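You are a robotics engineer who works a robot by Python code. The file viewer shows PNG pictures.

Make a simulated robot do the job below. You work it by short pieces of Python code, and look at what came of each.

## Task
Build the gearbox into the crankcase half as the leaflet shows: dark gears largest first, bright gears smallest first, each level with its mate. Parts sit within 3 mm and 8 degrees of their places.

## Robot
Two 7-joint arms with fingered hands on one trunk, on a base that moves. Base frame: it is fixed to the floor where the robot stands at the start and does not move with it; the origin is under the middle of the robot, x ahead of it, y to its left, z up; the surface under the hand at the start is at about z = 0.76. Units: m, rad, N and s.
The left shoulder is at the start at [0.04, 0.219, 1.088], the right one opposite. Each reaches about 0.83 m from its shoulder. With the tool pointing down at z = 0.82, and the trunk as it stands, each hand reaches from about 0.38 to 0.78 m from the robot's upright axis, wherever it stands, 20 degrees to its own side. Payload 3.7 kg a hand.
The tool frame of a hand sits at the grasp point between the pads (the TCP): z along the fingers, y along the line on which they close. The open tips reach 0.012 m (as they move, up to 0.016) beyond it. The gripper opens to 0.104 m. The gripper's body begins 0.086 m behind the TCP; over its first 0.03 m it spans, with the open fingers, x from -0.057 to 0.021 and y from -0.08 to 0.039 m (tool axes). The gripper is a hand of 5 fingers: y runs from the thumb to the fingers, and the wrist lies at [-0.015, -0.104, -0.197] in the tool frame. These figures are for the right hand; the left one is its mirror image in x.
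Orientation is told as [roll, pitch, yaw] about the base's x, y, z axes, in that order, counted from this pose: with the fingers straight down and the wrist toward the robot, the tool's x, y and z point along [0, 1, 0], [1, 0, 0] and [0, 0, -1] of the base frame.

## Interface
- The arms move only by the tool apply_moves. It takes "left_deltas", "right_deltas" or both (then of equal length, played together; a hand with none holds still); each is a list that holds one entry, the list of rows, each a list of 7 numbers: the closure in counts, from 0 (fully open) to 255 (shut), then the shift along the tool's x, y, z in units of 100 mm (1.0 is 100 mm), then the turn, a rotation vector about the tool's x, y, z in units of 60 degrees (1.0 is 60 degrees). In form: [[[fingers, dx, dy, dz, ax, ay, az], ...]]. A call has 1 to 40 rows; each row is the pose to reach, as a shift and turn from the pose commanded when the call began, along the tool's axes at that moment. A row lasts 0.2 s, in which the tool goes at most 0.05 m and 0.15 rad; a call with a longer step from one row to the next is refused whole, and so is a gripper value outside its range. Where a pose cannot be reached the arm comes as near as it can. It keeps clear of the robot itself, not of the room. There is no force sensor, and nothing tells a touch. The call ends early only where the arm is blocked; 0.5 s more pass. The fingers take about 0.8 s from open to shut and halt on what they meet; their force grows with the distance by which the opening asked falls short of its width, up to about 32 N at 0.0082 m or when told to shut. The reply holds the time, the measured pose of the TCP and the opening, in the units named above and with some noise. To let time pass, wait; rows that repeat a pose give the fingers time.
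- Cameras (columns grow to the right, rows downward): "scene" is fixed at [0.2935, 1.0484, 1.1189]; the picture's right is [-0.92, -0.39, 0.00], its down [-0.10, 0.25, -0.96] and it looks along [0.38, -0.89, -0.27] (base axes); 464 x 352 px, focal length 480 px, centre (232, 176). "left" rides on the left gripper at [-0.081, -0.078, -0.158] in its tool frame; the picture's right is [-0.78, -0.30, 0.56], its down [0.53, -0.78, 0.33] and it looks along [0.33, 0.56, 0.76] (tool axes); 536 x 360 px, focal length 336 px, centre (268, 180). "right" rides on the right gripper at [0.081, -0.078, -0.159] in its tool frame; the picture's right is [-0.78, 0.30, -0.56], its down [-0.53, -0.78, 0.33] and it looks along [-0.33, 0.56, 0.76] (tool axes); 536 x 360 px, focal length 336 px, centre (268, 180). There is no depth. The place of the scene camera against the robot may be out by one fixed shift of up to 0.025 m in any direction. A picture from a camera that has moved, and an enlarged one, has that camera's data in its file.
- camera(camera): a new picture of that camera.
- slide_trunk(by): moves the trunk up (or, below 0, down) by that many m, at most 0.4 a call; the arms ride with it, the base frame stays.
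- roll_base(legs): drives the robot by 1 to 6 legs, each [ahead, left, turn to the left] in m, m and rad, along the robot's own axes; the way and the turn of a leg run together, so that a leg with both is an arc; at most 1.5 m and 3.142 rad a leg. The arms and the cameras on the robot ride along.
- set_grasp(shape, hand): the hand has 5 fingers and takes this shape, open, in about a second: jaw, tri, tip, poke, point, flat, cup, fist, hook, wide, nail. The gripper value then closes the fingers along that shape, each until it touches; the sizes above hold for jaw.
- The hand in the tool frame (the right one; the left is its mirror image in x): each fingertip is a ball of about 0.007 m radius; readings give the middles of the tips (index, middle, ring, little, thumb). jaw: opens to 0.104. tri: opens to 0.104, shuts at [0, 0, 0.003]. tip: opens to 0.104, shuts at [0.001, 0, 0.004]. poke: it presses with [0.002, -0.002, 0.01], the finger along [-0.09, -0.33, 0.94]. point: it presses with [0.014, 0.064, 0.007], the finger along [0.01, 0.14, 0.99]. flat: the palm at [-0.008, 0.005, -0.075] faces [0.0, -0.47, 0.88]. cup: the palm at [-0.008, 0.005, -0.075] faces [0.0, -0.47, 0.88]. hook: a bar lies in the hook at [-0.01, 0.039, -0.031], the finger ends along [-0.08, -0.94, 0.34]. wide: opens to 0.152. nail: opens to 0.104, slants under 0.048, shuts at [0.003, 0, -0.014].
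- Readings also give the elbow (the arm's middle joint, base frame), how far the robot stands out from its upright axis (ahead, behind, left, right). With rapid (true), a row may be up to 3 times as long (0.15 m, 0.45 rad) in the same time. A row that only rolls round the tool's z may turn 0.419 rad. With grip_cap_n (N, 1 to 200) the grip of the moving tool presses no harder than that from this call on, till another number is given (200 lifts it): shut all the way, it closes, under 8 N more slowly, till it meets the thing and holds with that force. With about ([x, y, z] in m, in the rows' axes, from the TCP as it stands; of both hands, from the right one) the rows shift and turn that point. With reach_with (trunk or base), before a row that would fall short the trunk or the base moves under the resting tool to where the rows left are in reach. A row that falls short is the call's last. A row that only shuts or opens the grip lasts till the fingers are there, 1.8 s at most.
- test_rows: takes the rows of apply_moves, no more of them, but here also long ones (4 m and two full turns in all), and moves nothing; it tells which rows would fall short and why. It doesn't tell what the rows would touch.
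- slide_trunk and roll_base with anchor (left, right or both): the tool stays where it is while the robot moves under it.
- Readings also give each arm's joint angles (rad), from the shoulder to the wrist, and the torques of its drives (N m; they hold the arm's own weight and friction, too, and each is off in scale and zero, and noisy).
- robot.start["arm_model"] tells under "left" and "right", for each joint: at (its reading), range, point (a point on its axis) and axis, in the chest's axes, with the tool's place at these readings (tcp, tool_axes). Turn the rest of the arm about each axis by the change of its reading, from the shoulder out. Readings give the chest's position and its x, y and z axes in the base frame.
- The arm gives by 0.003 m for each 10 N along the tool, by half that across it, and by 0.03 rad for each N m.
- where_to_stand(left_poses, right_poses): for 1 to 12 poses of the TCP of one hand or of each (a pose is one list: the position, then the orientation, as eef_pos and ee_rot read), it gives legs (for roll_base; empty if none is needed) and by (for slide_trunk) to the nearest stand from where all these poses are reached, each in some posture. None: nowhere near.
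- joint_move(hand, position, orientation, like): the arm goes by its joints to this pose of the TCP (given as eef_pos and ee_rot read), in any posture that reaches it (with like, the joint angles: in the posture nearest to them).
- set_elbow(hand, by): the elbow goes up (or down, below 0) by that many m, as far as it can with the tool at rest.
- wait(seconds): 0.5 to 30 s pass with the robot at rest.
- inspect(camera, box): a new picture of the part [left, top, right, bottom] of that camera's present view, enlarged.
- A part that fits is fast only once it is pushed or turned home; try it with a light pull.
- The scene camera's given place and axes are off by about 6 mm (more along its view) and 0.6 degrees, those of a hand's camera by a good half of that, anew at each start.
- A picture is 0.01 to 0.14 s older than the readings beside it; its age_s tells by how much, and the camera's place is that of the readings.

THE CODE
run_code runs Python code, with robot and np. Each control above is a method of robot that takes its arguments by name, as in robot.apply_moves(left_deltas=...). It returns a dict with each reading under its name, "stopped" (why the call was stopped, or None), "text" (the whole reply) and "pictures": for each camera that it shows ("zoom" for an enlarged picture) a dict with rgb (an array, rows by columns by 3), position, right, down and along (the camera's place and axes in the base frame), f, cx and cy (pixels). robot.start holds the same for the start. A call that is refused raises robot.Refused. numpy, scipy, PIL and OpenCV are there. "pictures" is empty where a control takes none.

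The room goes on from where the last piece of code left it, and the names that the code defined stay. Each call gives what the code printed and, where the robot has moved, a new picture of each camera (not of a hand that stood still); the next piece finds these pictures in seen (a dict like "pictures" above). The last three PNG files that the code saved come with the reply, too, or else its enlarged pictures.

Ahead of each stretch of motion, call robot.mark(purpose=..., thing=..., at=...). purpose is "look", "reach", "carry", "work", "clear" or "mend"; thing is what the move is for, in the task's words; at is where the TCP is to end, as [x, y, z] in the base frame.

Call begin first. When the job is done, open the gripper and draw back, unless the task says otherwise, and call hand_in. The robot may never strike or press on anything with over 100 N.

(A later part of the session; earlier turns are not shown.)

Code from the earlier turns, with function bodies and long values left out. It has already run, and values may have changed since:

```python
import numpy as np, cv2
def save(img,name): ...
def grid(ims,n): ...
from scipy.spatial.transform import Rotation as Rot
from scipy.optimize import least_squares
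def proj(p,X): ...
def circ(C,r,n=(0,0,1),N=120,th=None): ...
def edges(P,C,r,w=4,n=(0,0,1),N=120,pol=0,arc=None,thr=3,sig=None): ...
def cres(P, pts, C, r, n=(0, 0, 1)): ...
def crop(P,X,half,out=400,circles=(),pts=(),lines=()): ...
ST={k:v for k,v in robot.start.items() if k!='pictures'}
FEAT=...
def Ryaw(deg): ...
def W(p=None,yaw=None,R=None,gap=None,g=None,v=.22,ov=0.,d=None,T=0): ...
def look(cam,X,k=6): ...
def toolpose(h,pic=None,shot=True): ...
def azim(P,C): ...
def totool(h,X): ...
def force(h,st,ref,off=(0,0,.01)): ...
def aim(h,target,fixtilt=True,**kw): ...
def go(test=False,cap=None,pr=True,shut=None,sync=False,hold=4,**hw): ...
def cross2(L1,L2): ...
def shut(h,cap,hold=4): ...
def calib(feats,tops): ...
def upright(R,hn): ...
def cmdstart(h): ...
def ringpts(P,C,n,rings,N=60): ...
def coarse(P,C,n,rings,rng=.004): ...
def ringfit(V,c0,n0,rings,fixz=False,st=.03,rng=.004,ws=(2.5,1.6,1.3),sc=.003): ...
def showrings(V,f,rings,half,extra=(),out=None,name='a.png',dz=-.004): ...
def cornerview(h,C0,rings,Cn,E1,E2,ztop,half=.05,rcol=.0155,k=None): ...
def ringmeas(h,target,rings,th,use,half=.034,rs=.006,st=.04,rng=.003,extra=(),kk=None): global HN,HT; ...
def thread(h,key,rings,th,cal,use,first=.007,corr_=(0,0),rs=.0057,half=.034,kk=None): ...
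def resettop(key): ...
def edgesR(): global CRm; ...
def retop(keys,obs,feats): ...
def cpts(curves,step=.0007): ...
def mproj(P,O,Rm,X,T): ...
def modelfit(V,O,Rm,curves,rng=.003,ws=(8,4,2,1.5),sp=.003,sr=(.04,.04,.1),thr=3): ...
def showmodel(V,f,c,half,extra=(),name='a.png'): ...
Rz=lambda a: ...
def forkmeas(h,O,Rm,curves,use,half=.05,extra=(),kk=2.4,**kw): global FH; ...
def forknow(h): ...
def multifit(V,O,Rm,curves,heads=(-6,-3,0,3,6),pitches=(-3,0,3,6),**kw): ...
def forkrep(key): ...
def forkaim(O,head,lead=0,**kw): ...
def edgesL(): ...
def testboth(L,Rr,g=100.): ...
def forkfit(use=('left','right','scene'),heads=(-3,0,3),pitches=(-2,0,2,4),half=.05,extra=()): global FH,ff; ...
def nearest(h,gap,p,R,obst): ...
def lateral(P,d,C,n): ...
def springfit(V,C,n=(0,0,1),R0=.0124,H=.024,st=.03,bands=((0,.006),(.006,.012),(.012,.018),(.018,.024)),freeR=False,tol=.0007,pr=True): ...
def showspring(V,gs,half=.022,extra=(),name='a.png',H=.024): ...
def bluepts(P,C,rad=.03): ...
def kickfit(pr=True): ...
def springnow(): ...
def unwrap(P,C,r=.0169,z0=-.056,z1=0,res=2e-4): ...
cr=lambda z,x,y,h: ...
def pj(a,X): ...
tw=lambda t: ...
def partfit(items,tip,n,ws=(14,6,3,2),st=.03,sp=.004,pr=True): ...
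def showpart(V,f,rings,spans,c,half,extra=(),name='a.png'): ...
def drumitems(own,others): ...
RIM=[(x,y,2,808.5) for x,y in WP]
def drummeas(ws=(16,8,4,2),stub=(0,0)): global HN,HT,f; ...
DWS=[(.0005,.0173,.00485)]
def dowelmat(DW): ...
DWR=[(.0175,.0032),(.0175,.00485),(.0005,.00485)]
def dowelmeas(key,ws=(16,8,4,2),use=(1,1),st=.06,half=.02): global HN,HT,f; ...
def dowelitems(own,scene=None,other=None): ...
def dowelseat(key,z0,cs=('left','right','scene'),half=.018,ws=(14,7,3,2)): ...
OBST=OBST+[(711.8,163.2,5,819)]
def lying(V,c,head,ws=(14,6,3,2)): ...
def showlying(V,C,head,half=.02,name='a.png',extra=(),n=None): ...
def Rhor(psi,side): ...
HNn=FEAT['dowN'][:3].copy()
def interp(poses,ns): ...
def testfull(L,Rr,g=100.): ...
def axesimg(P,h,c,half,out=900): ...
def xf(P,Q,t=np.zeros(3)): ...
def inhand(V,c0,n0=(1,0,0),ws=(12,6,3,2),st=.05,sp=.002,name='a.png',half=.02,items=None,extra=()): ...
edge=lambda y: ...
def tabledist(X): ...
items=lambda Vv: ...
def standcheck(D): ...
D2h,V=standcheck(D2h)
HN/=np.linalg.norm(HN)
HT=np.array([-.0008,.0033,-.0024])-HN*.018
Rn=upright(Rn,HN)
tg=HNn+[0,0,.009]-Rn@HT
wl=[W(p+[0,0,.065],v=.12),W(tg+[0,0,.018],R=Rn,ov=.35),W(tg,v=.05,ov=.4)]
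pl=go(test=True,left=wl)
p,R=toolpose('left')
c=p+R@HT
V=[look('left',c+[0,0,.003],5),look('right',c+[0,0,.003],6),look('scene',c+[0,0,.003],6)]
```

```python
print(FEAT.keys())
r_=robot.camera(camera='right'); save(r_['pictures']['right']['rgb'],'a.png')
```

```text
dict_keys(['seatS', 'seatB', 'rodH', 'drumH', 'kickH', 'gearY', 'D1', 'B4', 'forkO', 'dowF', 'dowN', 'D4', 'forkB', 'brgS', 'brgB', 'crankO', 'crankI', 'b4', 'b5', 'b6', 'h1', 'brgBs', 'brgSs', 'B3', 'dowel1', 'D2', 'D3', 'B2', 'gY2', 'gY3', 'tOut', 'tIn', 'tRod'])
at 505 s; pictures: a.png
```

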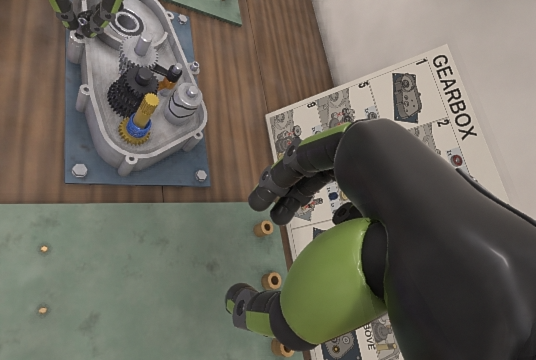

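```python
calib({'right':['crankI']},{'left':['rod','out','in'],'right':['in','out','rod']})
print({k:np.round(FEAT[k]*1000,2) for k in('dowN','h1','b4','b5','b6')})
V=[look('left',c+[0,0,.001],6),look('right',c+[0,0,.001],6)]
p,R=toolpose('left'); c=p+R@HT; HNn=FEAT['dowN'][:3].copy(); print((c-HNn)*1000)
showpart(V,dict(C=c,n=R@HN),DWR,DWS,c+[0,0,.002],.02,extra=[(HNn,.0051),(HNn,.009)])
```

```text
used [('r', 'crankI'), ('l', 'tRod'), ('l', 'tOut'), ('l', 'tIn'), ('r', 'tIn'), ('r', 'tOut'), ('r', 'tRod')]
{'dowN': array([567.51, 187.05, 808.48,   5.14]), 'h1': array([620.82, 109.4 , 803.63,  14.6 ]), 'b4': array([566.39, 112.15, 808.43,   3.1 ]), 'b5': array([603.34,  23.79, 808.65,   3.04]), 'b6': array([694.07,  55.96, 808.43,   2.97])}
[ 0.6609 -0.7622  8.9577]
at 505 s; pictures: a.png
```

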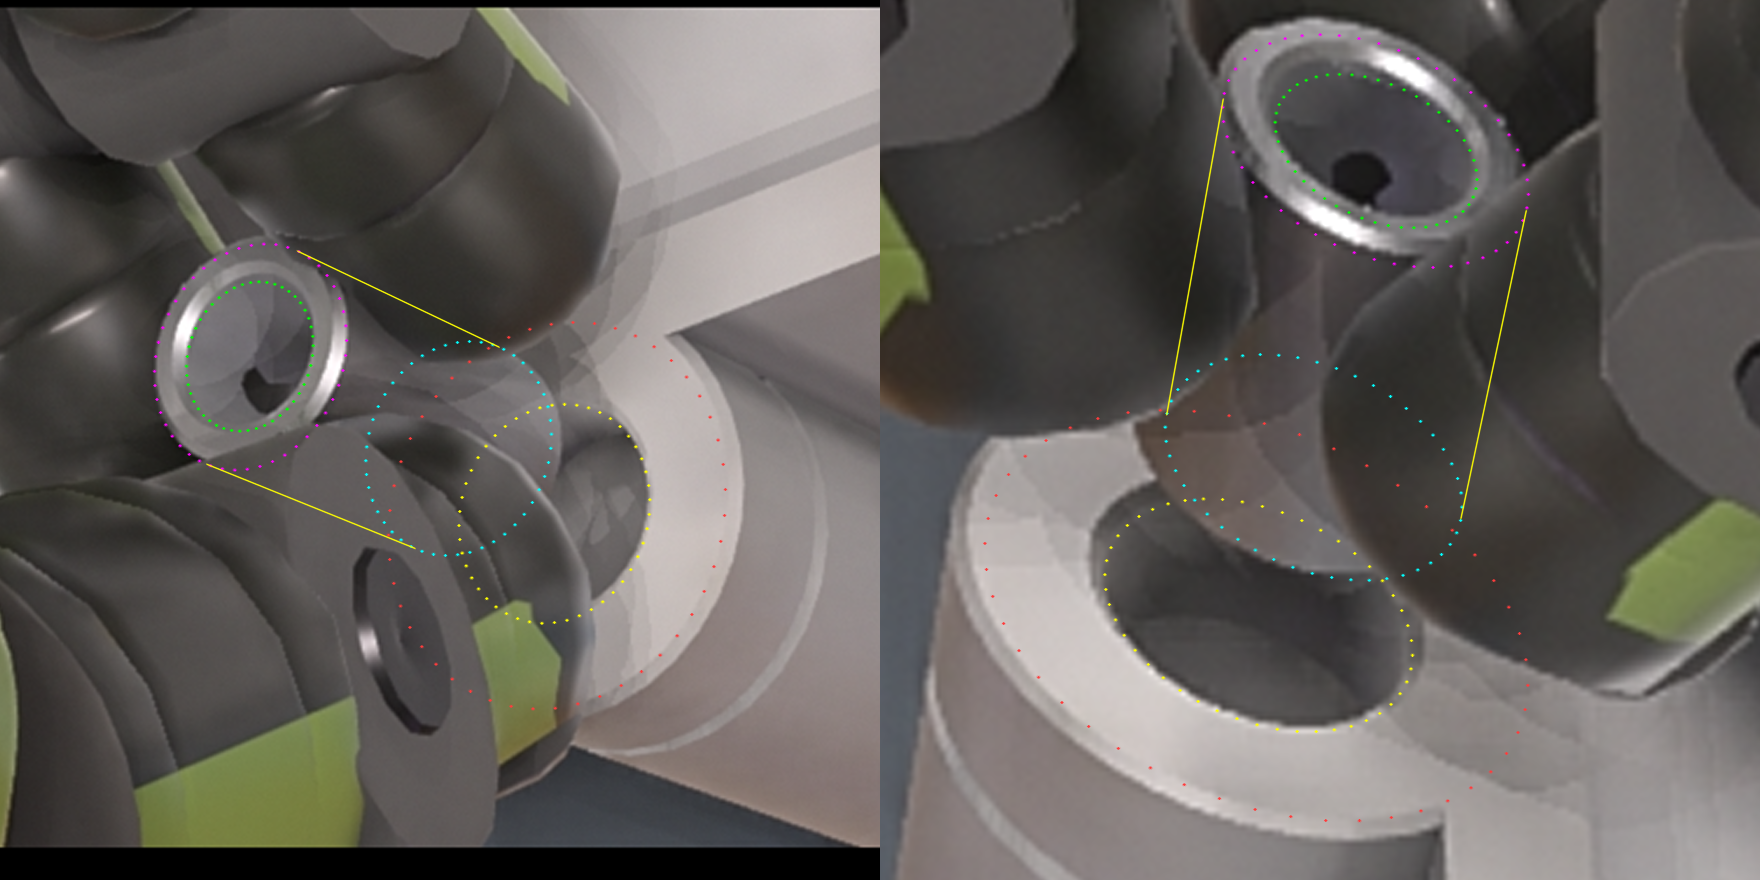

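```python
for P in V:
    a=azim(P,c)
    for d_ in(-60,0,60): print(P['cam'],d_,np.round(proj(P,circ(c,.00485,(0,0,1),th=np.radians([a+d_])))))
def items2(V,lo=True):
    it=[(V[0],'ring',.0175,.00485,(100,290)),(V[0],'ring',.0175,.00485,(0,60)),(V[0],'ring',.0176,.00325,None),(V[1],'ring',.0175,.00485,(-180,10)),(V[1],'ring',.0176,.00325,None)]
    if lo: it+=[(V[0],'ring',.0005,.00485,(10,70)),(V[1],'ring',.0005,.00485,(-80,20))]
    return it
f=partfit(items2(V),c,R@HN,ws=(14,8,4,2),st=.06)
print('bottom-hole',np.round((f['C']-HNn)*1000,2),'tilt',np.round(f['tilt'],2),f['med'],'in hand',np.round(totool('left',f['C'])*1000,2))
showpart(V,f,DWR,DWS,c+[0,0,.002],.02,extra=[(HNn,.0051),(HNn,.0098)])
```

```text
left -60 [[279. 235.]]
left 0 [[312. 205.]]
left 60 [[310. 160.]]
right -60 [[240. 186.]]
right 0 [[262. 204.]]
right 60 [[287. 203.]]
bottom-hole [-0.72 -2.   10.61] tilt [2.79 0.41] [(36, 0.63), (40, 0.14), (72, 0.16), (34, 0.45), (72, 0.22), (40, 0.15), (38, 0.2)] in hand [-1.87  1.22 13.88]
at 505 s; pictures: a.png
```

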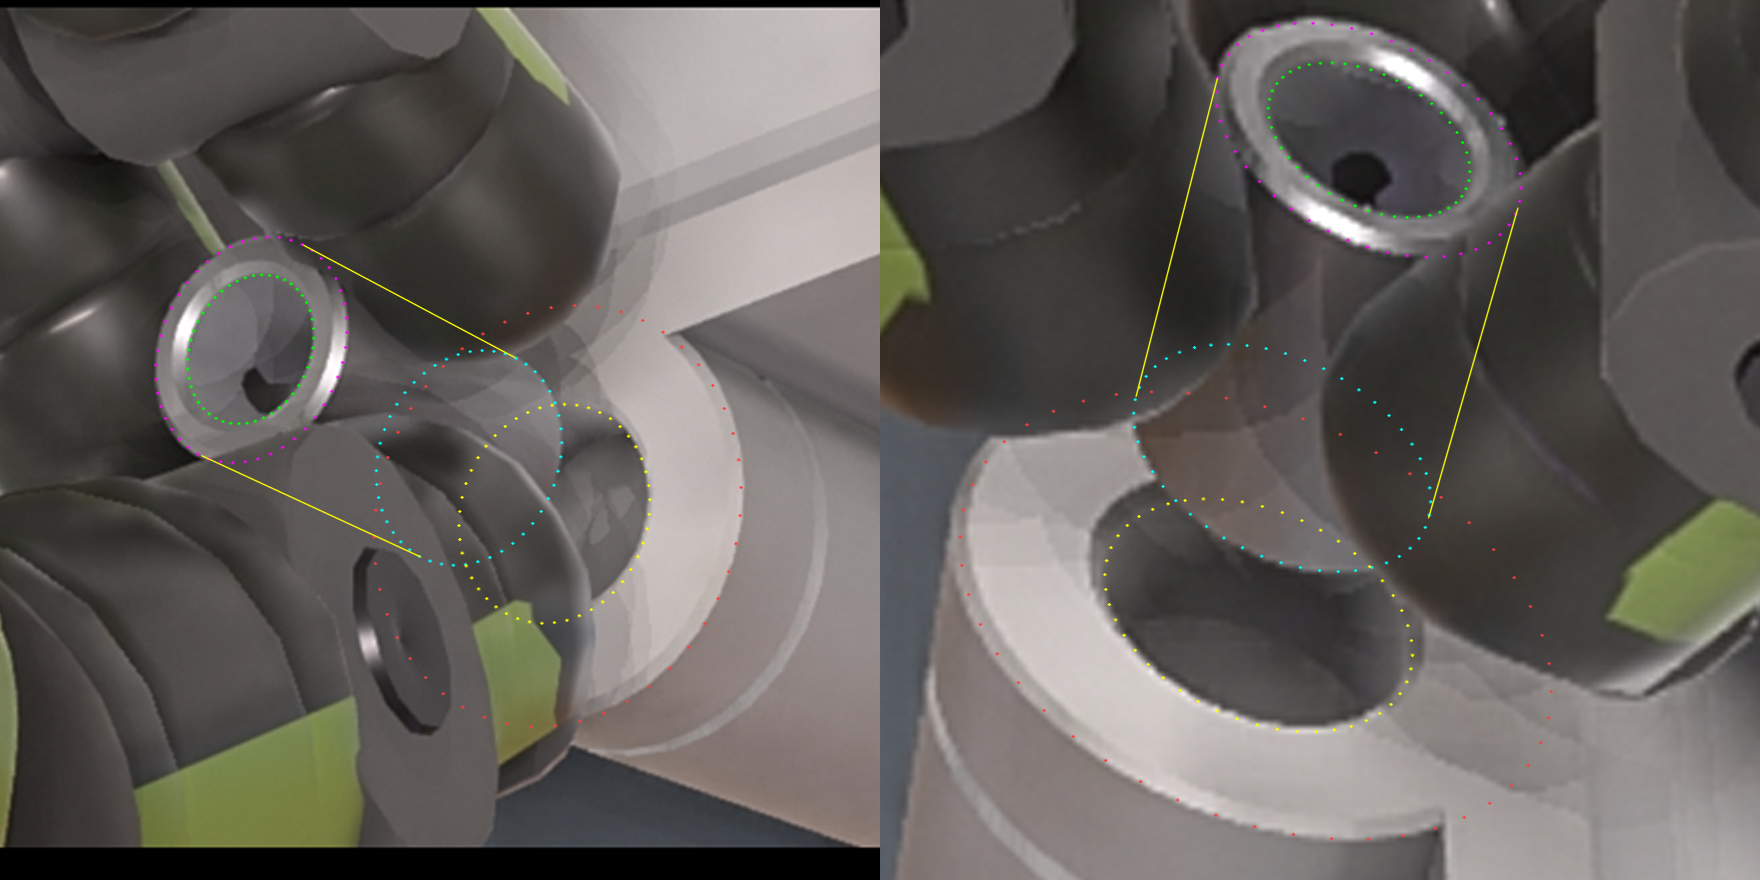

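```python
p,R=toolpose('left'); HT=totool('left',f['C']); HN=R.T@f['n']
robot.mark(purpose="carry",thing="second dowel",at=[float(x) for x in np.round(HNn-R@HT+[0,0,-.004],4)])
r=go(left=[aim('left',HNn+[0,0,.003],v=.03)])
def meas2(lo=True,ws=(10,6,3,2)):
    global HT,HN,f,V,HNn
    calib({'right':['crankI']},{'left':['rod','out','in'],'right':['in','out','rod']})
    HNn=FEAT['dowN'][:3].copy(); p,R=toolpose('left'); c=p+R@HT
    V=[look('left',c+[0,0,.004],6),look('right',c+[0,0,.004],6)]
    f=partfit(items2(V,lo),c,R@HN,ws=ws,st=.03 if lo else .01)
    print('pred',np.round((c-HNn)*1000,2),'bottom-hole',np.round((f['C']-HNn)*1000,2),'tilt',np.round(f['tilt'],2),f['med'],'in hand',np.round(totool('left',f['C'])*1000,2))
    showpart(V,f,DWR,DWS,c+[0,0,.004],.02,extra=[(HNn,.0051),(HNn,.0098)])
meas2()
```

```text
left t 505.4 n 2 at [564.12 189.02 826.53] rpy [ 0.24 -4.67  6.39] err [-0.83  0.46  1.31] [-0.14  0.16  0.07] gap 0.0001 stopped None
   used [('r', 'crankI'), ('l', 'tRod'), ('l', 'tOut'), ('l', 'tIn'), ('r', 'tIn'), ('r', 'tOut'), ('r', 'tRod')]
pred [-1.5   0.08  3.96] bottom-hole [-1.12  0.74  3.11] tilt [-2.14  0.11] [(35, 0.79), (39, 0.19), (74, 0.16), (34, 0.93), (68, 0.94), (40, 0.17), (38, 0.27)] in hand [-1.26  1.6  14.77]
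at 505 s; pictures: scene, left, a.png
```

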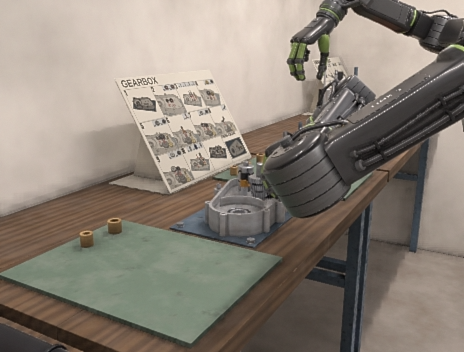

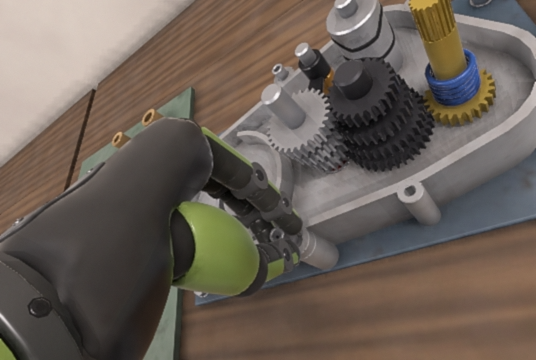

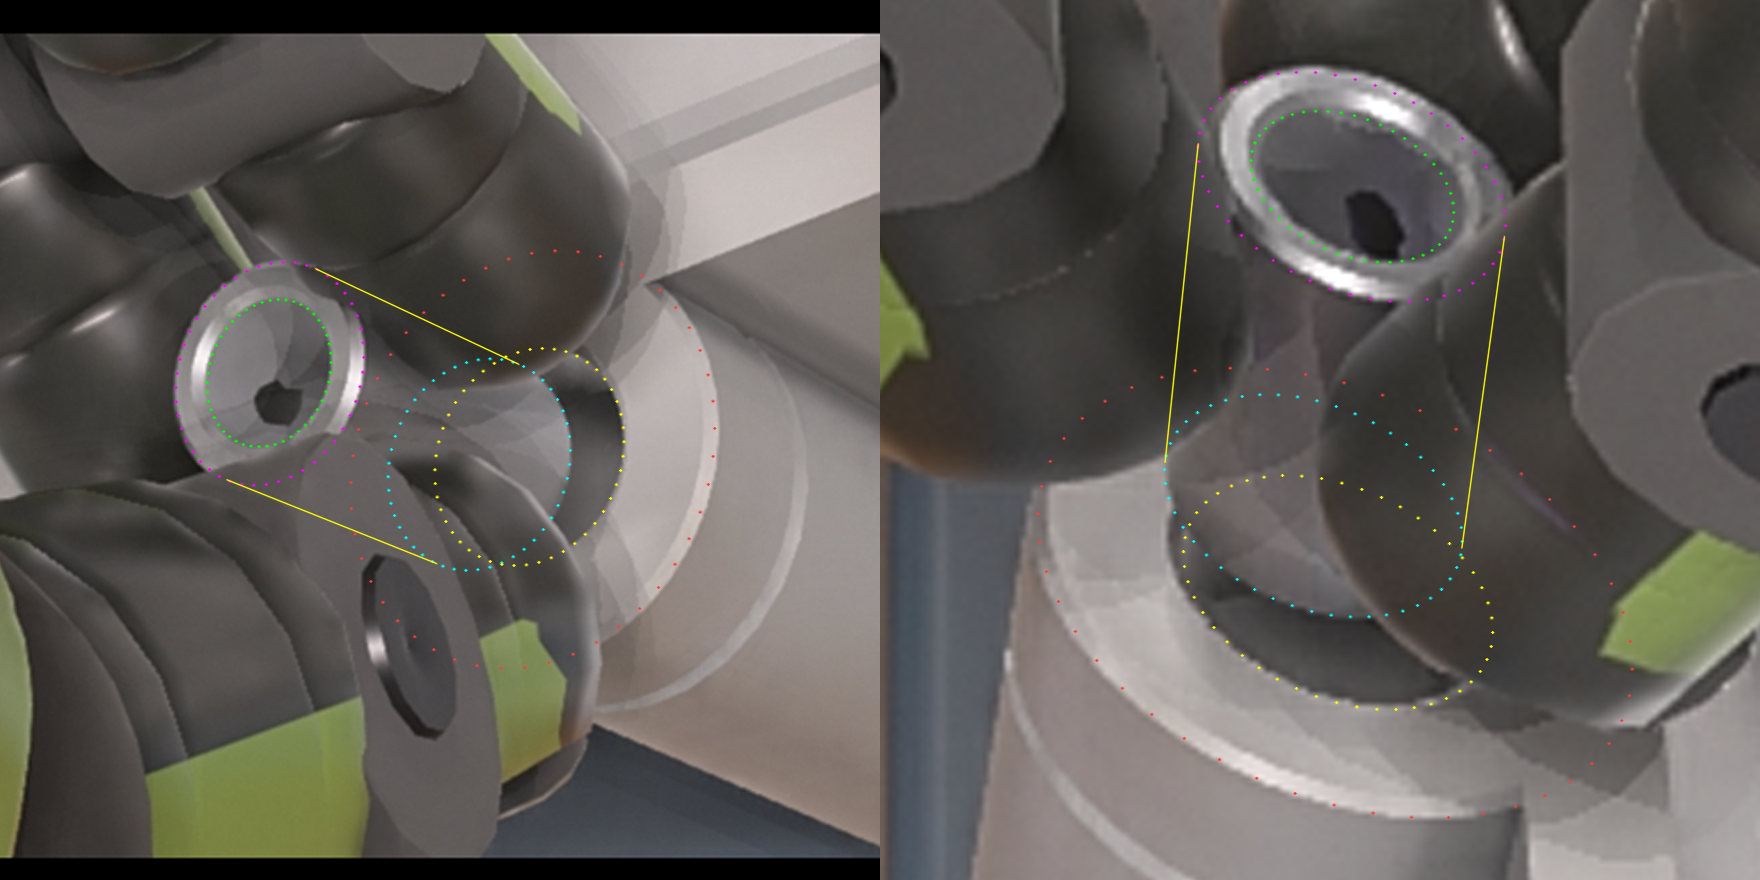

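```python
def tie(P,arcs,ws=(4,2.5,1.8)):
    """shift the camera's centre so that the hole's and boss's visible arcs fit"""
    P=dict(P); a=azim(P,HNn)
    for w in ws:
        E=[(edges(P,HNn+[0,0,dz],r_,w,(0,0,1),N=50,arc=(a+a0,a+a1),thr=2.5),r_,dz) for r_,dz,a0,a1 in arcs]
        def F(u):
            Q=dict(P,cx=P['cx']+u[0],cy=P['cy']+u[1]); return np.concatenate([cres(Q,e,HNn+[0,0,dz],r_+u[2+i]*1e-4,np.array([0,0,1.])) for i,(e,r_,dz) in enumerate(E)]+[u[2:]/1.0])
        s=least_squares(F,np.zeros(2+len(E)),loss='cauchy',f_scale=.4); P['cx']+=s.x[0]; P['cy']+=s.x[1]
        print(P['cam'],np.round(s.x,2),round(float(np.median(np.abs(s.fun))),2))
    return P
Vt=[tie(V[0],[(.0052,0,-20,55),(.0098,-.0003,-35,40)]),tie(V[1],[(.0053,0,-45,35),(.0098,-.0004,-70,15)])]
p,R=toolpose('left'); c=p+R@HT
def enh(P):
    g_=P['rgb'].astype(float); return dict(P,rgb=(255*np.clip((g_-20)/150,0,1)**.7).astype(np.uint8))
for nm,it in (('tops',[x for x in items2(Vt) if x[2]>.01]),('all',items2(Vt))):
    f=partfit(it,f['C'],(0,0,1),ws=(8,5,3,2),st=.05)
    print(nm,'top-hole',np.round((f['C']+f['n']*.018-HNn)*1000,2),'bottom-hole',np.round((f['C']-HNn)*1000,2),'tilt',np.round(f['tilt'],2),f['med'],'in hand',np.round(totool('left',f['C'])*1000,2))
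showpart([enh(P) for P in Vt],f,DWR,DWS,c+[0,0,.006],.016,extra=[(HNn,.0052),(HNn,.0098)])
save(grid([crop(enh(P),c+[0,0,.006],.016,880,[]) for P in Vt],2),'b.png')
```

```text
left [ 0.35  0.12 -1.34 -0.22] 0.19
left [ 0.    0.04 -1.33 -0.25] 0.19
left [ 0.01 -0.01 -1.35 -0.24] 0.18
right [-0.58 -1.71  0.01  0.82] 0.1
right [ 0.02 -0.    0.02  0.86] 0.11
right [-0.01 -0.01  0.03  0.87] 0.1
tops top-hole [-1.16  1.43 20.05] bottom-hole [-0.52  1.83  2.06] tilt [-2.04 -1.3 ] [(35, 0.53), (40, 0.11), (75, 0.19), (30, 0.3), (76, 0.2)] in hand [-0.24  2.23 15.88]
all top-hole [-1.22  1.33 20.13] bottom-hole [-0.72  1.24  2.14] tilt [-1.59  0.28] [(35, 1.4), (39, 0.23), (75, 0.31), (29, 0.53), (74, 0.18), (40, 0.11), (38, 0.48)] in hand [-0.81  1.98 15.78]
at 505 s; pictures: a.png, b.png
```

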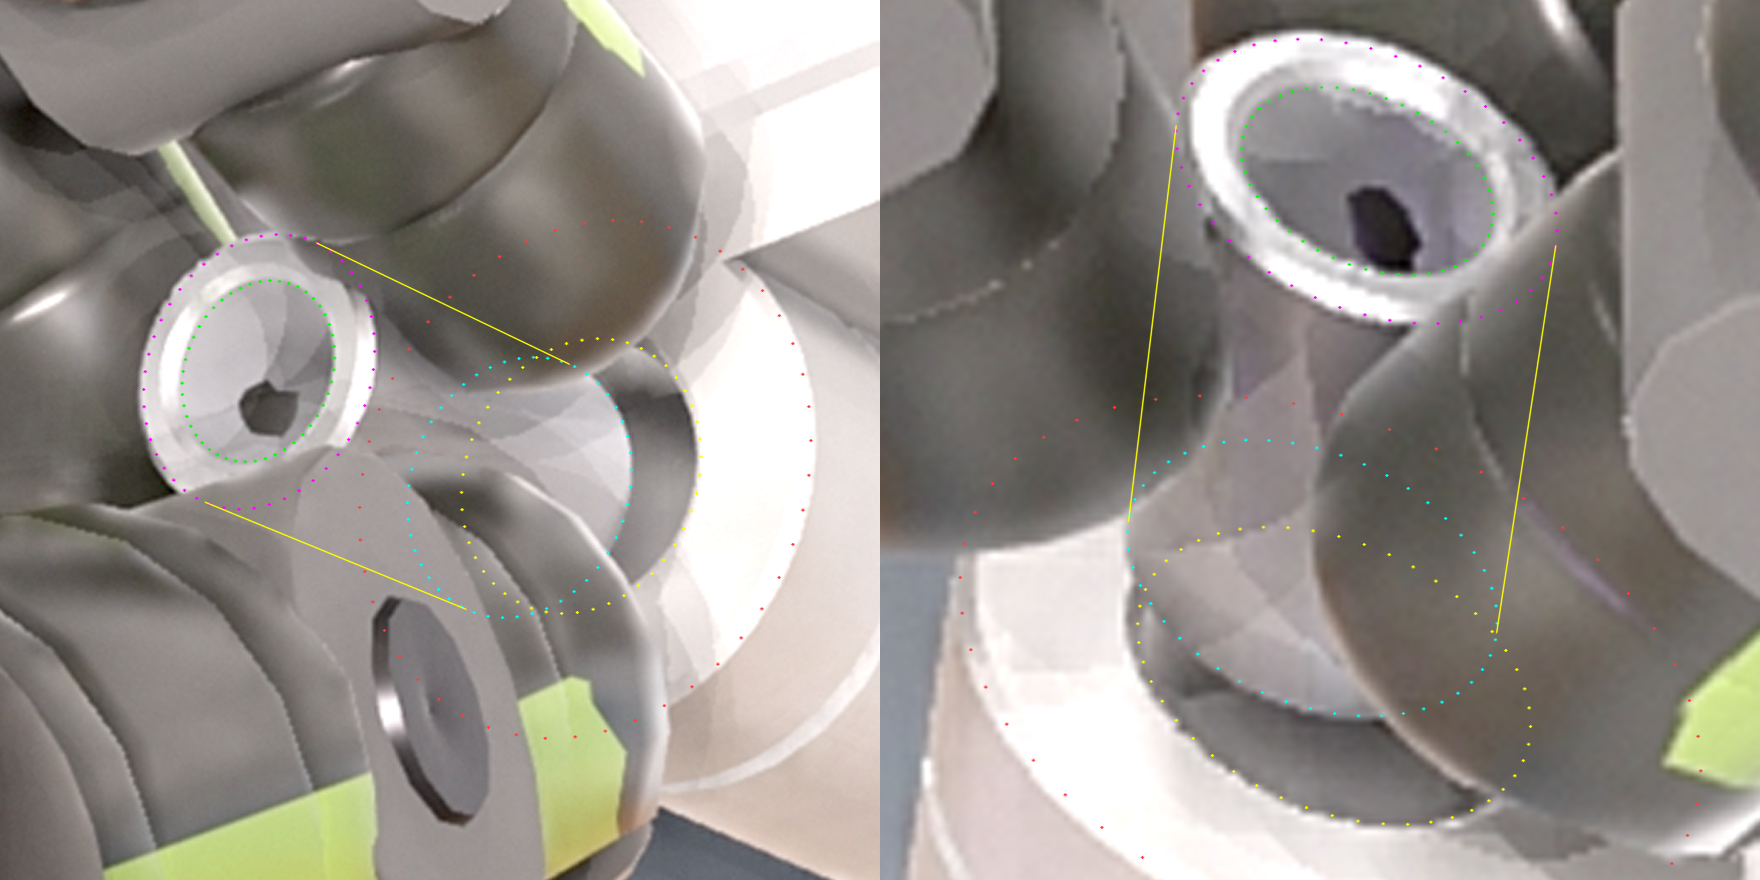

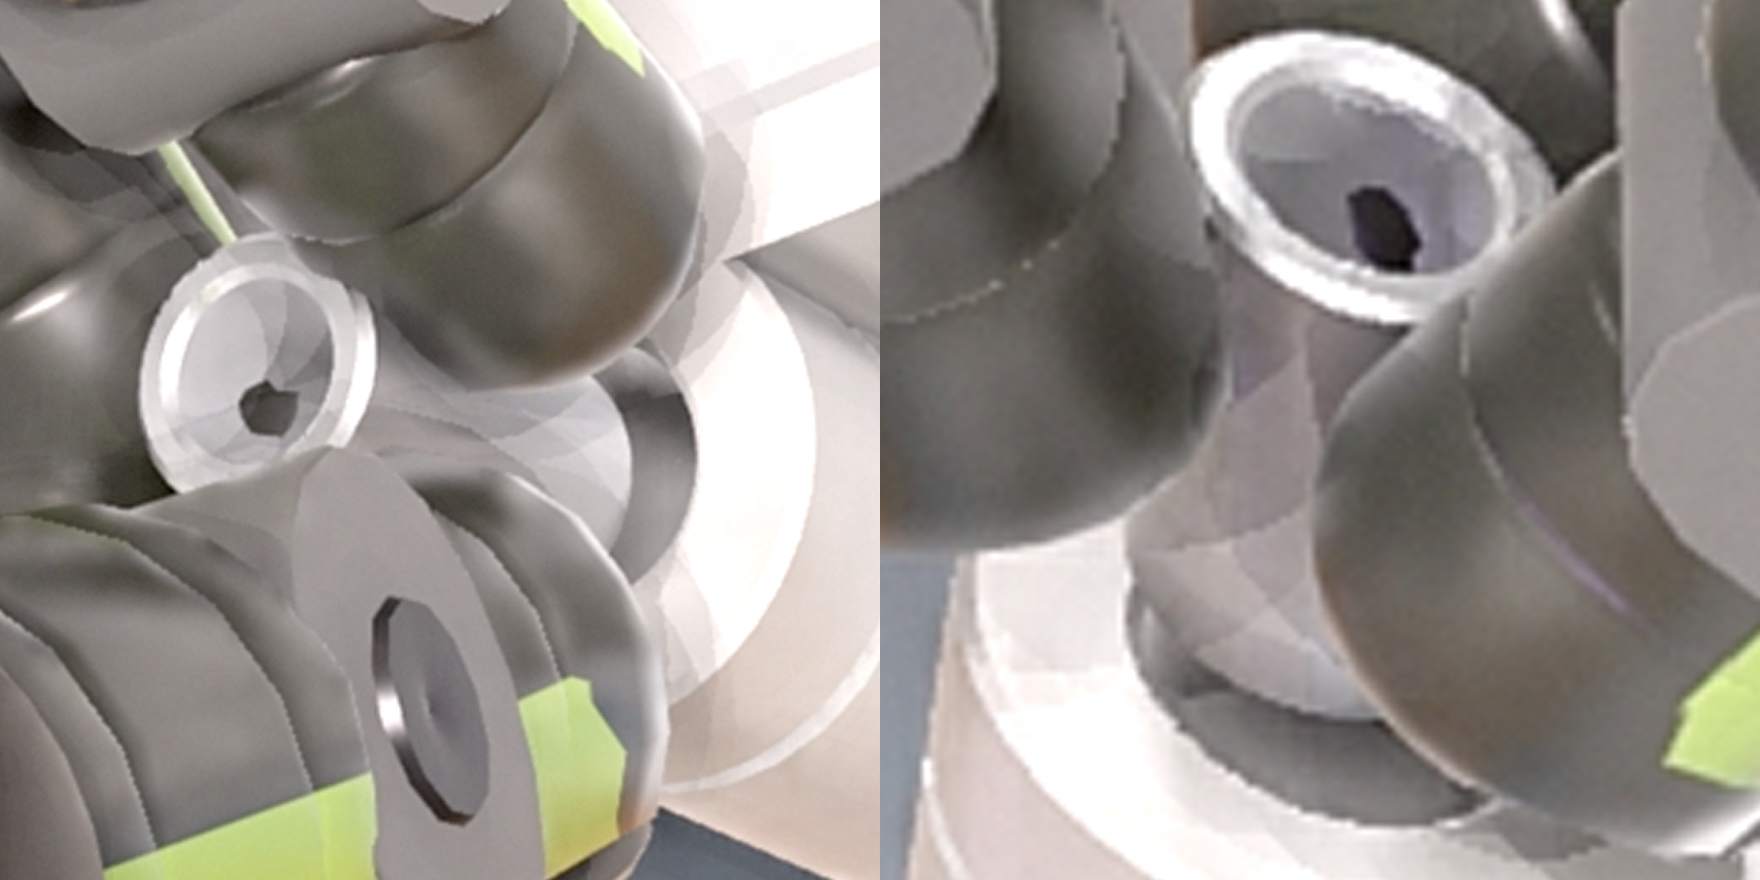

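```python
p,R=toolpose('left'); Cb=HNn+np.array([-.00085,.0011,.0024]); nb=np.array([-.028,.003,1]); nb/=np.linalg.norm(nb)
HT=totool('left',Cb); HN=R.T@nb; ref=dict(ST)
r=go(left=[aim('left',HNn+[0,0,.0002],v=.015)])
def meas3(lo=True):
    global f,V,Vt,HNn
    calib({'right':['crankI']},{'left':['rod','out','in'],'right':['in','out','rod']})
    HNn=FEAT['dowN'][:3].copy(); p,R=toolpose('left'); c=p+R@HT
    V=[look('left',c+[0,0,.004],6),look('right',c+[0,0,.004],6)]
    Vt=[tie(V[0],[(.0051,0,-10,50),(.0098,-.0003,-35,40)],ws=(3,1.8)),tie(V[1],[(.0053,0,-45,25),(.0098,-.0004,-70,15)],ws=(3,1.8))]
    print('pred',np.round((c-HNn)*1000,2),'force',force('left',ST,ref)[0])
    f=dict(C=c)
    for nm,it,st_ in (('tops',items2(Vt,False),.015),('all',items2(Vt,True),.03))[:2 if lo else 1]:
        f=partfit(it,f['C'],R@HN,ws=(10,6,3,2) if nm=='tops' else (4,3,2),st=st_)
        print(nm,'top-hole',np.round((f['C']+f['n']*.018-HNn)*1000,2),'bottom-hole',np.round((f['C']-HNn)*1000,2),'tilt',np.round(f['tilt'],2),f['med'],'in hand',np.round(totool('left',f['C'])*1000,2))
    showpart([enh(P) for P in Vt],f,DWR,DWS,c+[0,0,.006],.017,extra=[(HNn,.0052),(HNn,.0098)])
meas3()
```

```text
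left t 506.6 n 2 at [567.05 189.86 823.74] rpy [ 0.42 -3.69  6.27] err [ 2.29  2.32 -0.35] [-0.1  -0.62 -0.11] gap 0.0001 stopped None
   used [('r', 'crankI'), ('l', 'tRod'), ('l', 'tOut'), ('l', 'tIn'), ('r', 'tIn'), ('r', 'tOut'), ('r', 'tRod')]
left [-0.92 -4.72  0.28  0.05] 0.3
left [ 0.11 -0.48  0.17 -0.04] 0.22
right [-0.16 -1.55  0.04  1.17] 0.13
right [-0.02 -0.01  0.03  1.14] 0.13
pred [ 1.91  0.57 -0.33] force [ 0.2  0.9 -2. ]
tops top-hole [ 1.47  0.45 18.23] bottom-hole [1.7  0.82 0.24] tilt [-0.74 -1.19] [(36, 0.55), (40, 0.11), (67, 0.17), (31, 0.26), (69, 0.17)] in hand [-0.65  1.71 14.93]
all top-hole [ 1.45  0.43 18.23] bottom-hole [1.77 0.45 0.23] tilt [-1.03 -0.07] [(35, 0.98), (40, 0.19), (70, 0.17), (30, 0.46), (73, 0.18), (32, 0.18), (34, 0.26)] in hand [-1.04  1.74 14.93]
at 507 s; pictures: scene, a.png
```

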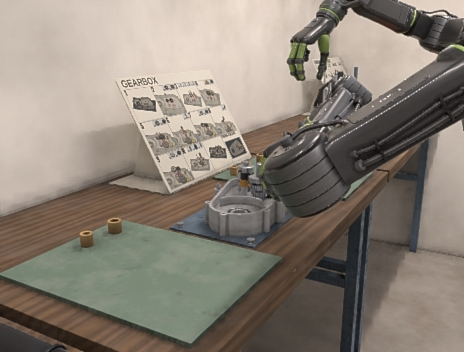

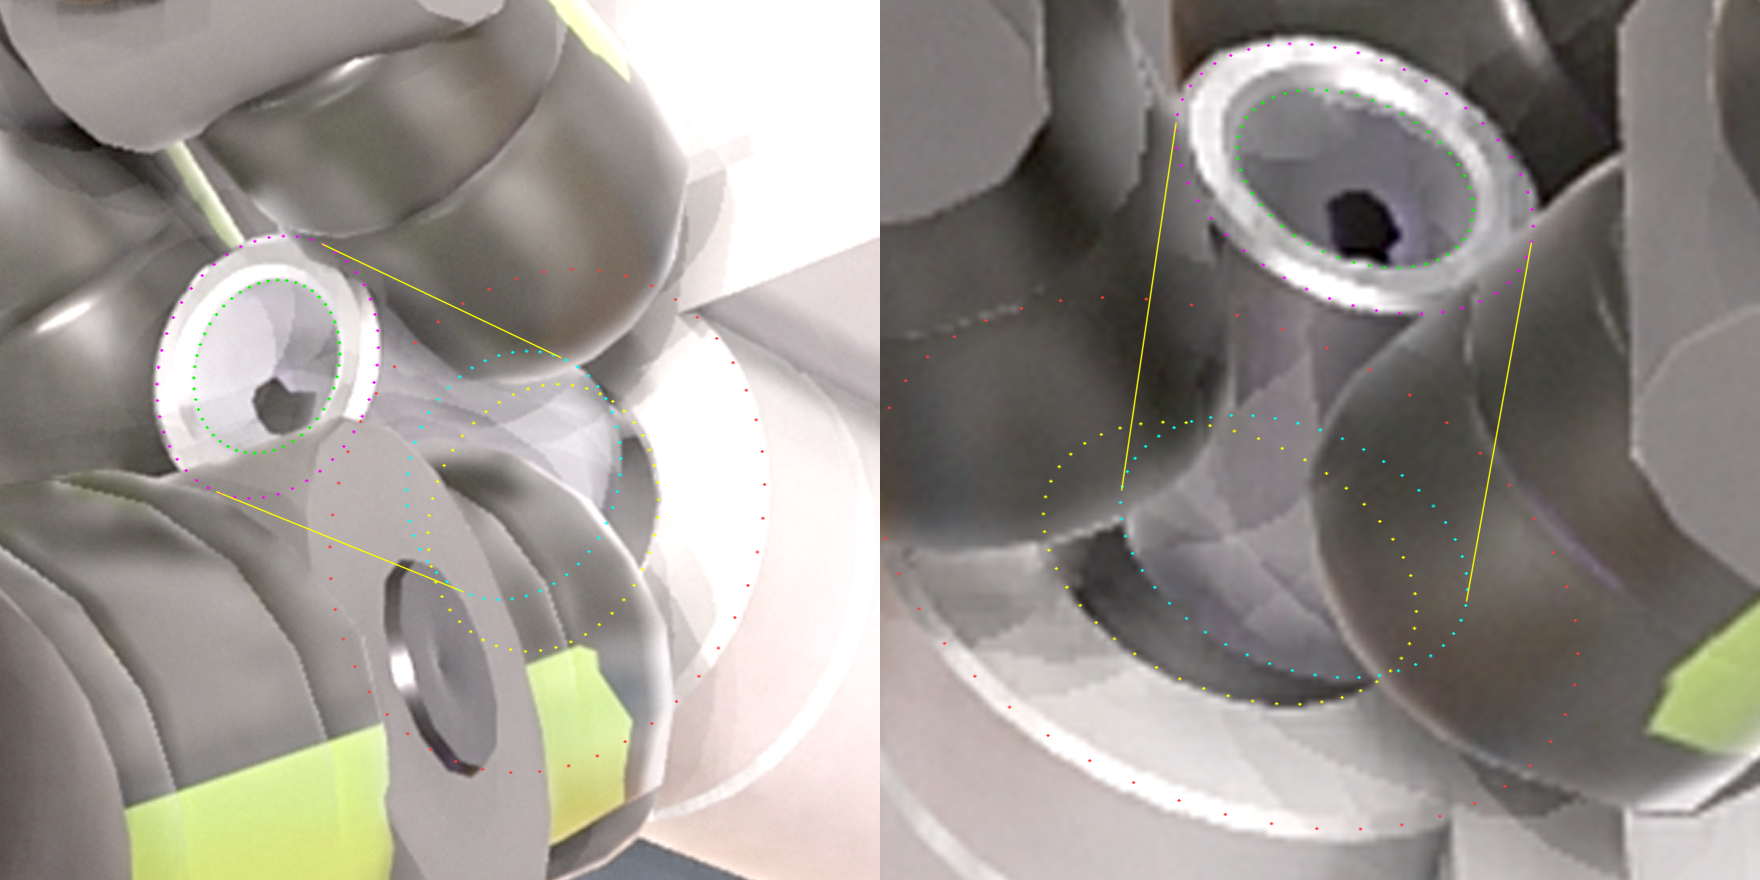

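```python
p,R=toolpose('left'); HT=totool('left',f['C']); HN=R.T@f['n']
r=go(left=[W(d=[-.0017,-.0005,-.0005],T=.6)])
meas3()
```

```text
left t 507.3 n 3 at [566.53 187.55 823.03] rpy [ 0.47 -3.57  6.26] err [ 1.74 -0.13 -0.04] [ 0.05  0.12 -0.  ] gap 0.0001 stopped None
   used [('r', 'crankI'), ('l', 'tRod'), ('l', 'tOut'), ('l', 'tIn'), ('r', 'tIn'), ('r', 'tOut'), ('r', 'tRod')]
left [-6.35 -4.02  6.61  5.81] 0.3
left [-1.91  0.63  0.39 -0.18] 0.22
right [-0.45 -1.37 -0.93  0.05] 0.13
right [-0.06  0.04 -1.11  0.07] 0.14
pred [ 0.4   0.68 -0.19] force [ 0.2  0.6 -3.6]
tops top-hole [-0.71 -0.61 18.86] bottom-hole [ 0.56 -0.14  0.91] tilt [-4.05 -1.5 ] [(39, 0.42), (40, 0.1), (66, 0.17), (33, 1.0), (46, 0.96)] in hand [-1.86  1.88 13.84]
all top-hole [-0.13 -0.39 18.92] bottom-hole [ 1.6  -0.22  1.01] tilt [-5.55 -0.54] [(14, 1.13), (24, 1.49), (58, 0.69), (30, 0.29), (71, 0.12), (31, 0.26), (30, 0.2)] in hand [-2.05  2.91 13.8 ]
at 507 s; pictures: scene, a.png
```

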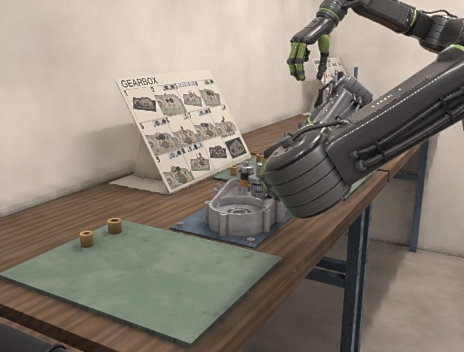

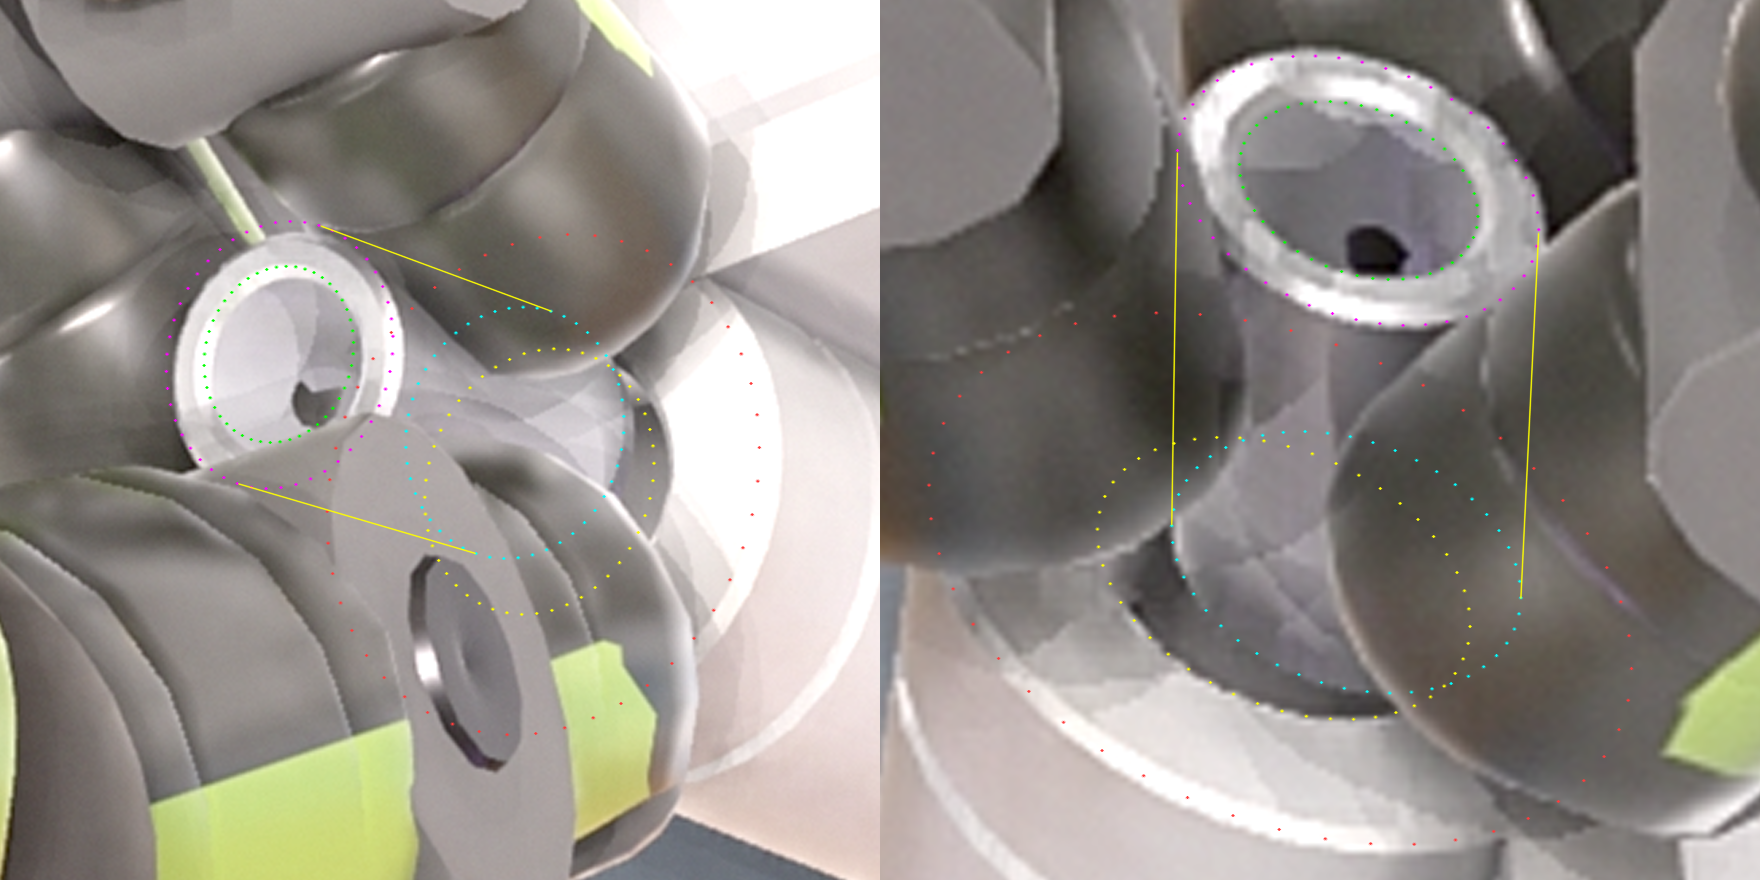

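```python
Vt=[tie(V[0],[(.0051,0,-5,40),(.0098,-.0003,-30,35)],ws=(2,1.8)),Vt[1]]
c0=HNn+[.0016,.0004,0]
for nm,it,st_ in (('tops',items2(Vt,False),.05),('all',items2(Vt,True),.05)):
    f=partfit(it,c0,(-.08,-.02,1),ws=(8,5,3,2),st=st_)
    print(nm,'top-hole',np.round((f['C']+f['n']*.018-HNn)*1000,2),'bottom-hole',np.round((f['C']-HNn)*1000,2),'tilt',np.round(f['tilt'],2),f['med'],'in hand',np.round(totool('left',f['C'])*1000,2))
showpart([enh(P) for P in Vt],f,DWR,DWS,HNn+[0,0,.006],.017,extra=[(HNn,.0052),(HNn,.0098)])
print(ST['left_fingertips'])
```

```text
left [-1.44 -2.53  1.17 -0.02] 0.33
left [-0.03 -0.61  0.84  0.17] 0.32
tops top-hole [ 0.23  0.77 17.7 ] bottom-hole [ 2.01  1.44 -0.2 ] tilt [-5.69 -2.12] [(38, 0.57), (40, 0.14), (68, 0.18), (32, 0.2), (72, 0.47)] in hand [-0.46  3.42 15.06]
all top-hole [ 0.16  0.66 17.81] bottom-hole [ 1.85  0.74 -0.11] tilt [-5.41 -0.28] [(32, 1.21), (40, 0.12), (68, 0.45), (30, 0.55), (71, 0.26), (33, 0.16), (30, 0.36)] in hand [-1.13  3.19 14.95]
[[-0.0093, 0.0084, 0.0049], [0.009, 0.0083, 0.0039], [0.0249, -0.0063, -0.0604], [0.0363, -0.0063, -0.0666], [0.0006, -0.0082, 0.0039]]
at 507 s; pictures: a.png
```

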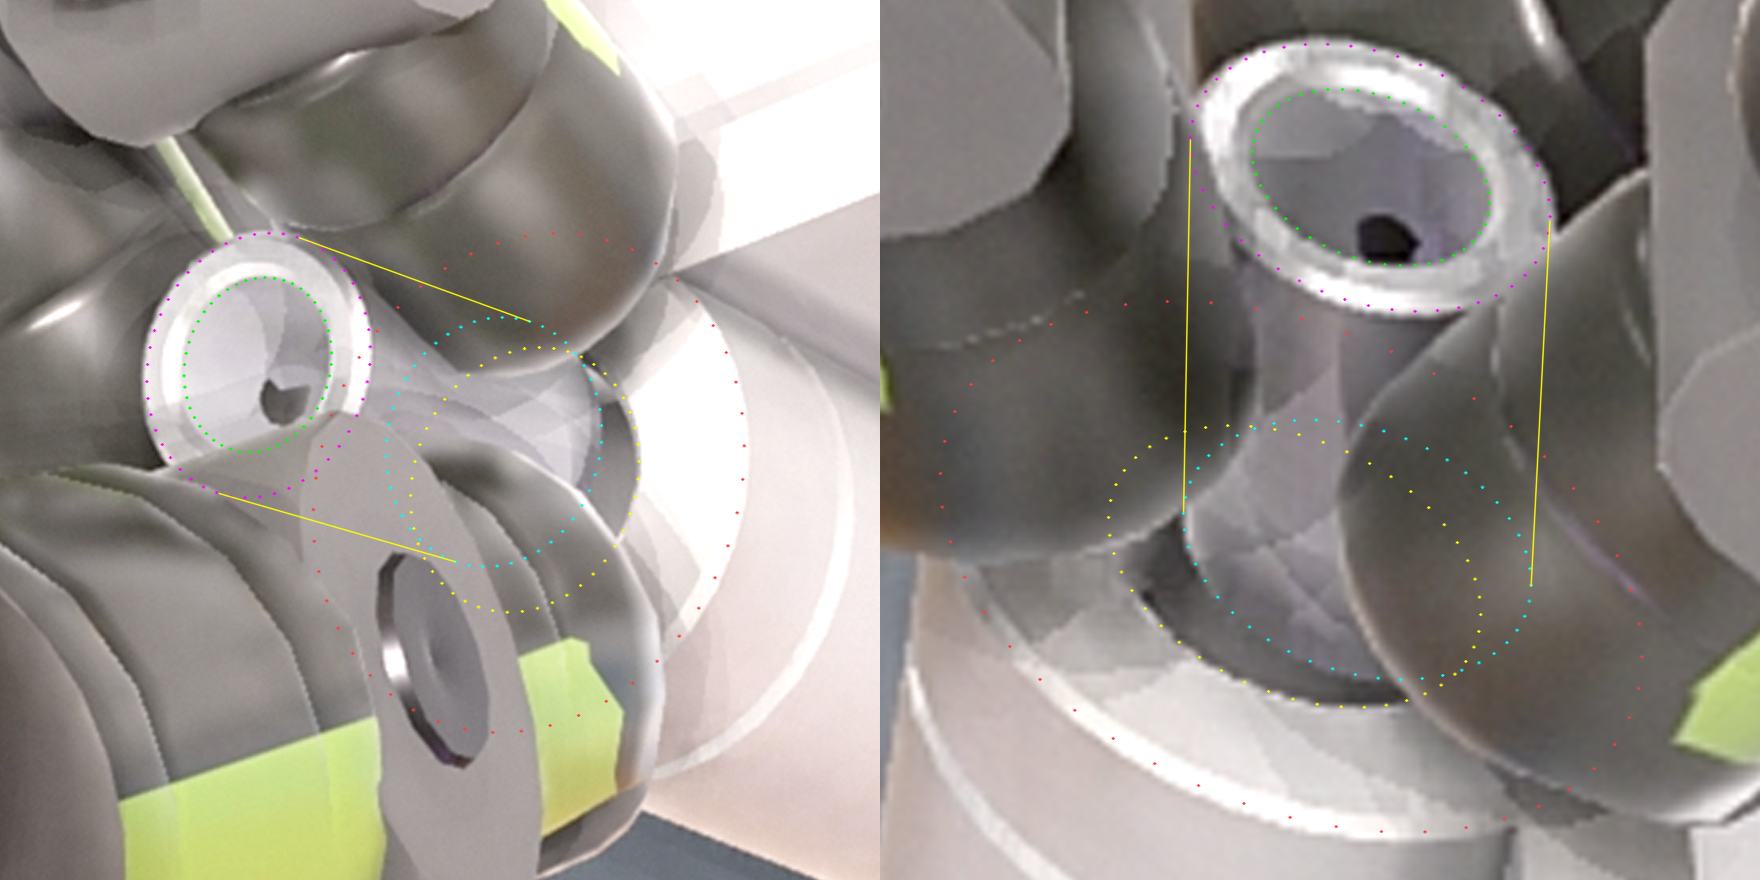

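```python
p,R=toolpose('left'); HT=totool('left',f['C']); HN=R.T@f['n']
Rn=Rot.from_euler('y',3.5,degrees=True).as_matrix()@R
r=go(left=[W(p+[0,0,.0018],T=.4),W(HNn+[.0004,0,.0018]-Rn@HT,R=Rn,T=.8,ov=.4)])
def meas3(lo=True):
    global f,V,Vt,HNn
    calib({'right':['crankI']},{'left':['rod','out','in'],'right':['in','out','rod']})
    HNn=FEAT['dowN'][:3].copy(); p,R=toolpose('left'); c=p+R@HT
    V=[look('left',c+[0,0,.004],6),look('right',c+[0,0,.004],6)]
    Vt=[tie(V[0],[(.0051,0,-5,40),(.0098,-.0003,-30,35)],ws=(2,1.8)),tie(V[1],[(.0053,0,-45,25),(.0098,-.0004,-70,15)],ws=(3,1.8))]
    print('pred',np.round((c-HNn)*1000,2),'force',force('left',ST,ref)[0])
    f=dict(C=c,n=R@HN)
    for nm,it,st_ in (('tops',items2(Vt,False),.04),('all',items2(Vt,True),.04))[:2 if lo else 1]:
        f=partfit(it,f['C'],f['n'],ws=(12,8,5,3,2) if nm=='tops' else (6,4,3,2),st=st_)
        print(nm,'top-hole',np.round((f['C']+f['n']*.018-HNn)*1000,2),'bottom-hole',np.round((f['C']-HNn)*1000,2),'tilt',np.round(f['tilt'],2),f['med'],'in hand',np.round(totool('left',f['C'])*1000,2))
    showpart([enh(P) for P in Vt],f,DWR,DWS,HNn+[0,0,.006],.017,extra=[(HNn,.0052),(HNn,.0098)])
meas3()
```

```text
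left t 508.7 n 6 at [565.08 186.76 825.84] rpy [1.09 0.19 6.27] err [ 0.44 -0.91  0.53] [0.21 0.3  0.01] gap 0.0001 stopped None
   used [('r', 'crankI'), ('l', 'tRod'), ('l', 'tOut'), ('l', 'tIn'), ('r', 'tIn'), ('r', 'tOut'), ('r', 'tRod')]
left [-4.64 -0.15  4.37  3.32] 0.13
left [ 1.53 -1.28 -0.    0.  ] 0.0
right [-0.62 -1.82 -0.17  0.77] 0.09
right [-0.01 -0.01 -0.13  0.8 ] 0.1
pred [0.05 0.22 2.64] force [-0.7  0.6  0.3]
tops top-hole [ 0.5   0.64 19.27] bottom-hole [-0.39  1.14  1.3 ] tilt [ 2.84 -1.6 ] [(34, 0.43), (39, 0.1), (70, 0.22), (34, 0.17), (69, 0.22)] in hand [-0.19  2.85 16.3 ]
all top-hole [ 0.44  0.5  19.42] bottom-hole [-0.67  0.42  1.45] tilt [3.51 0.25] [(28, 1.39), (39, 0.29), (67, 0.42), (34, 0.39), (71, 0.21), (40, 0.15), (37, 0.23)] in hand [-0.88  2.5  16.14]
at 509 s; pictures: scene, left, a.png
```

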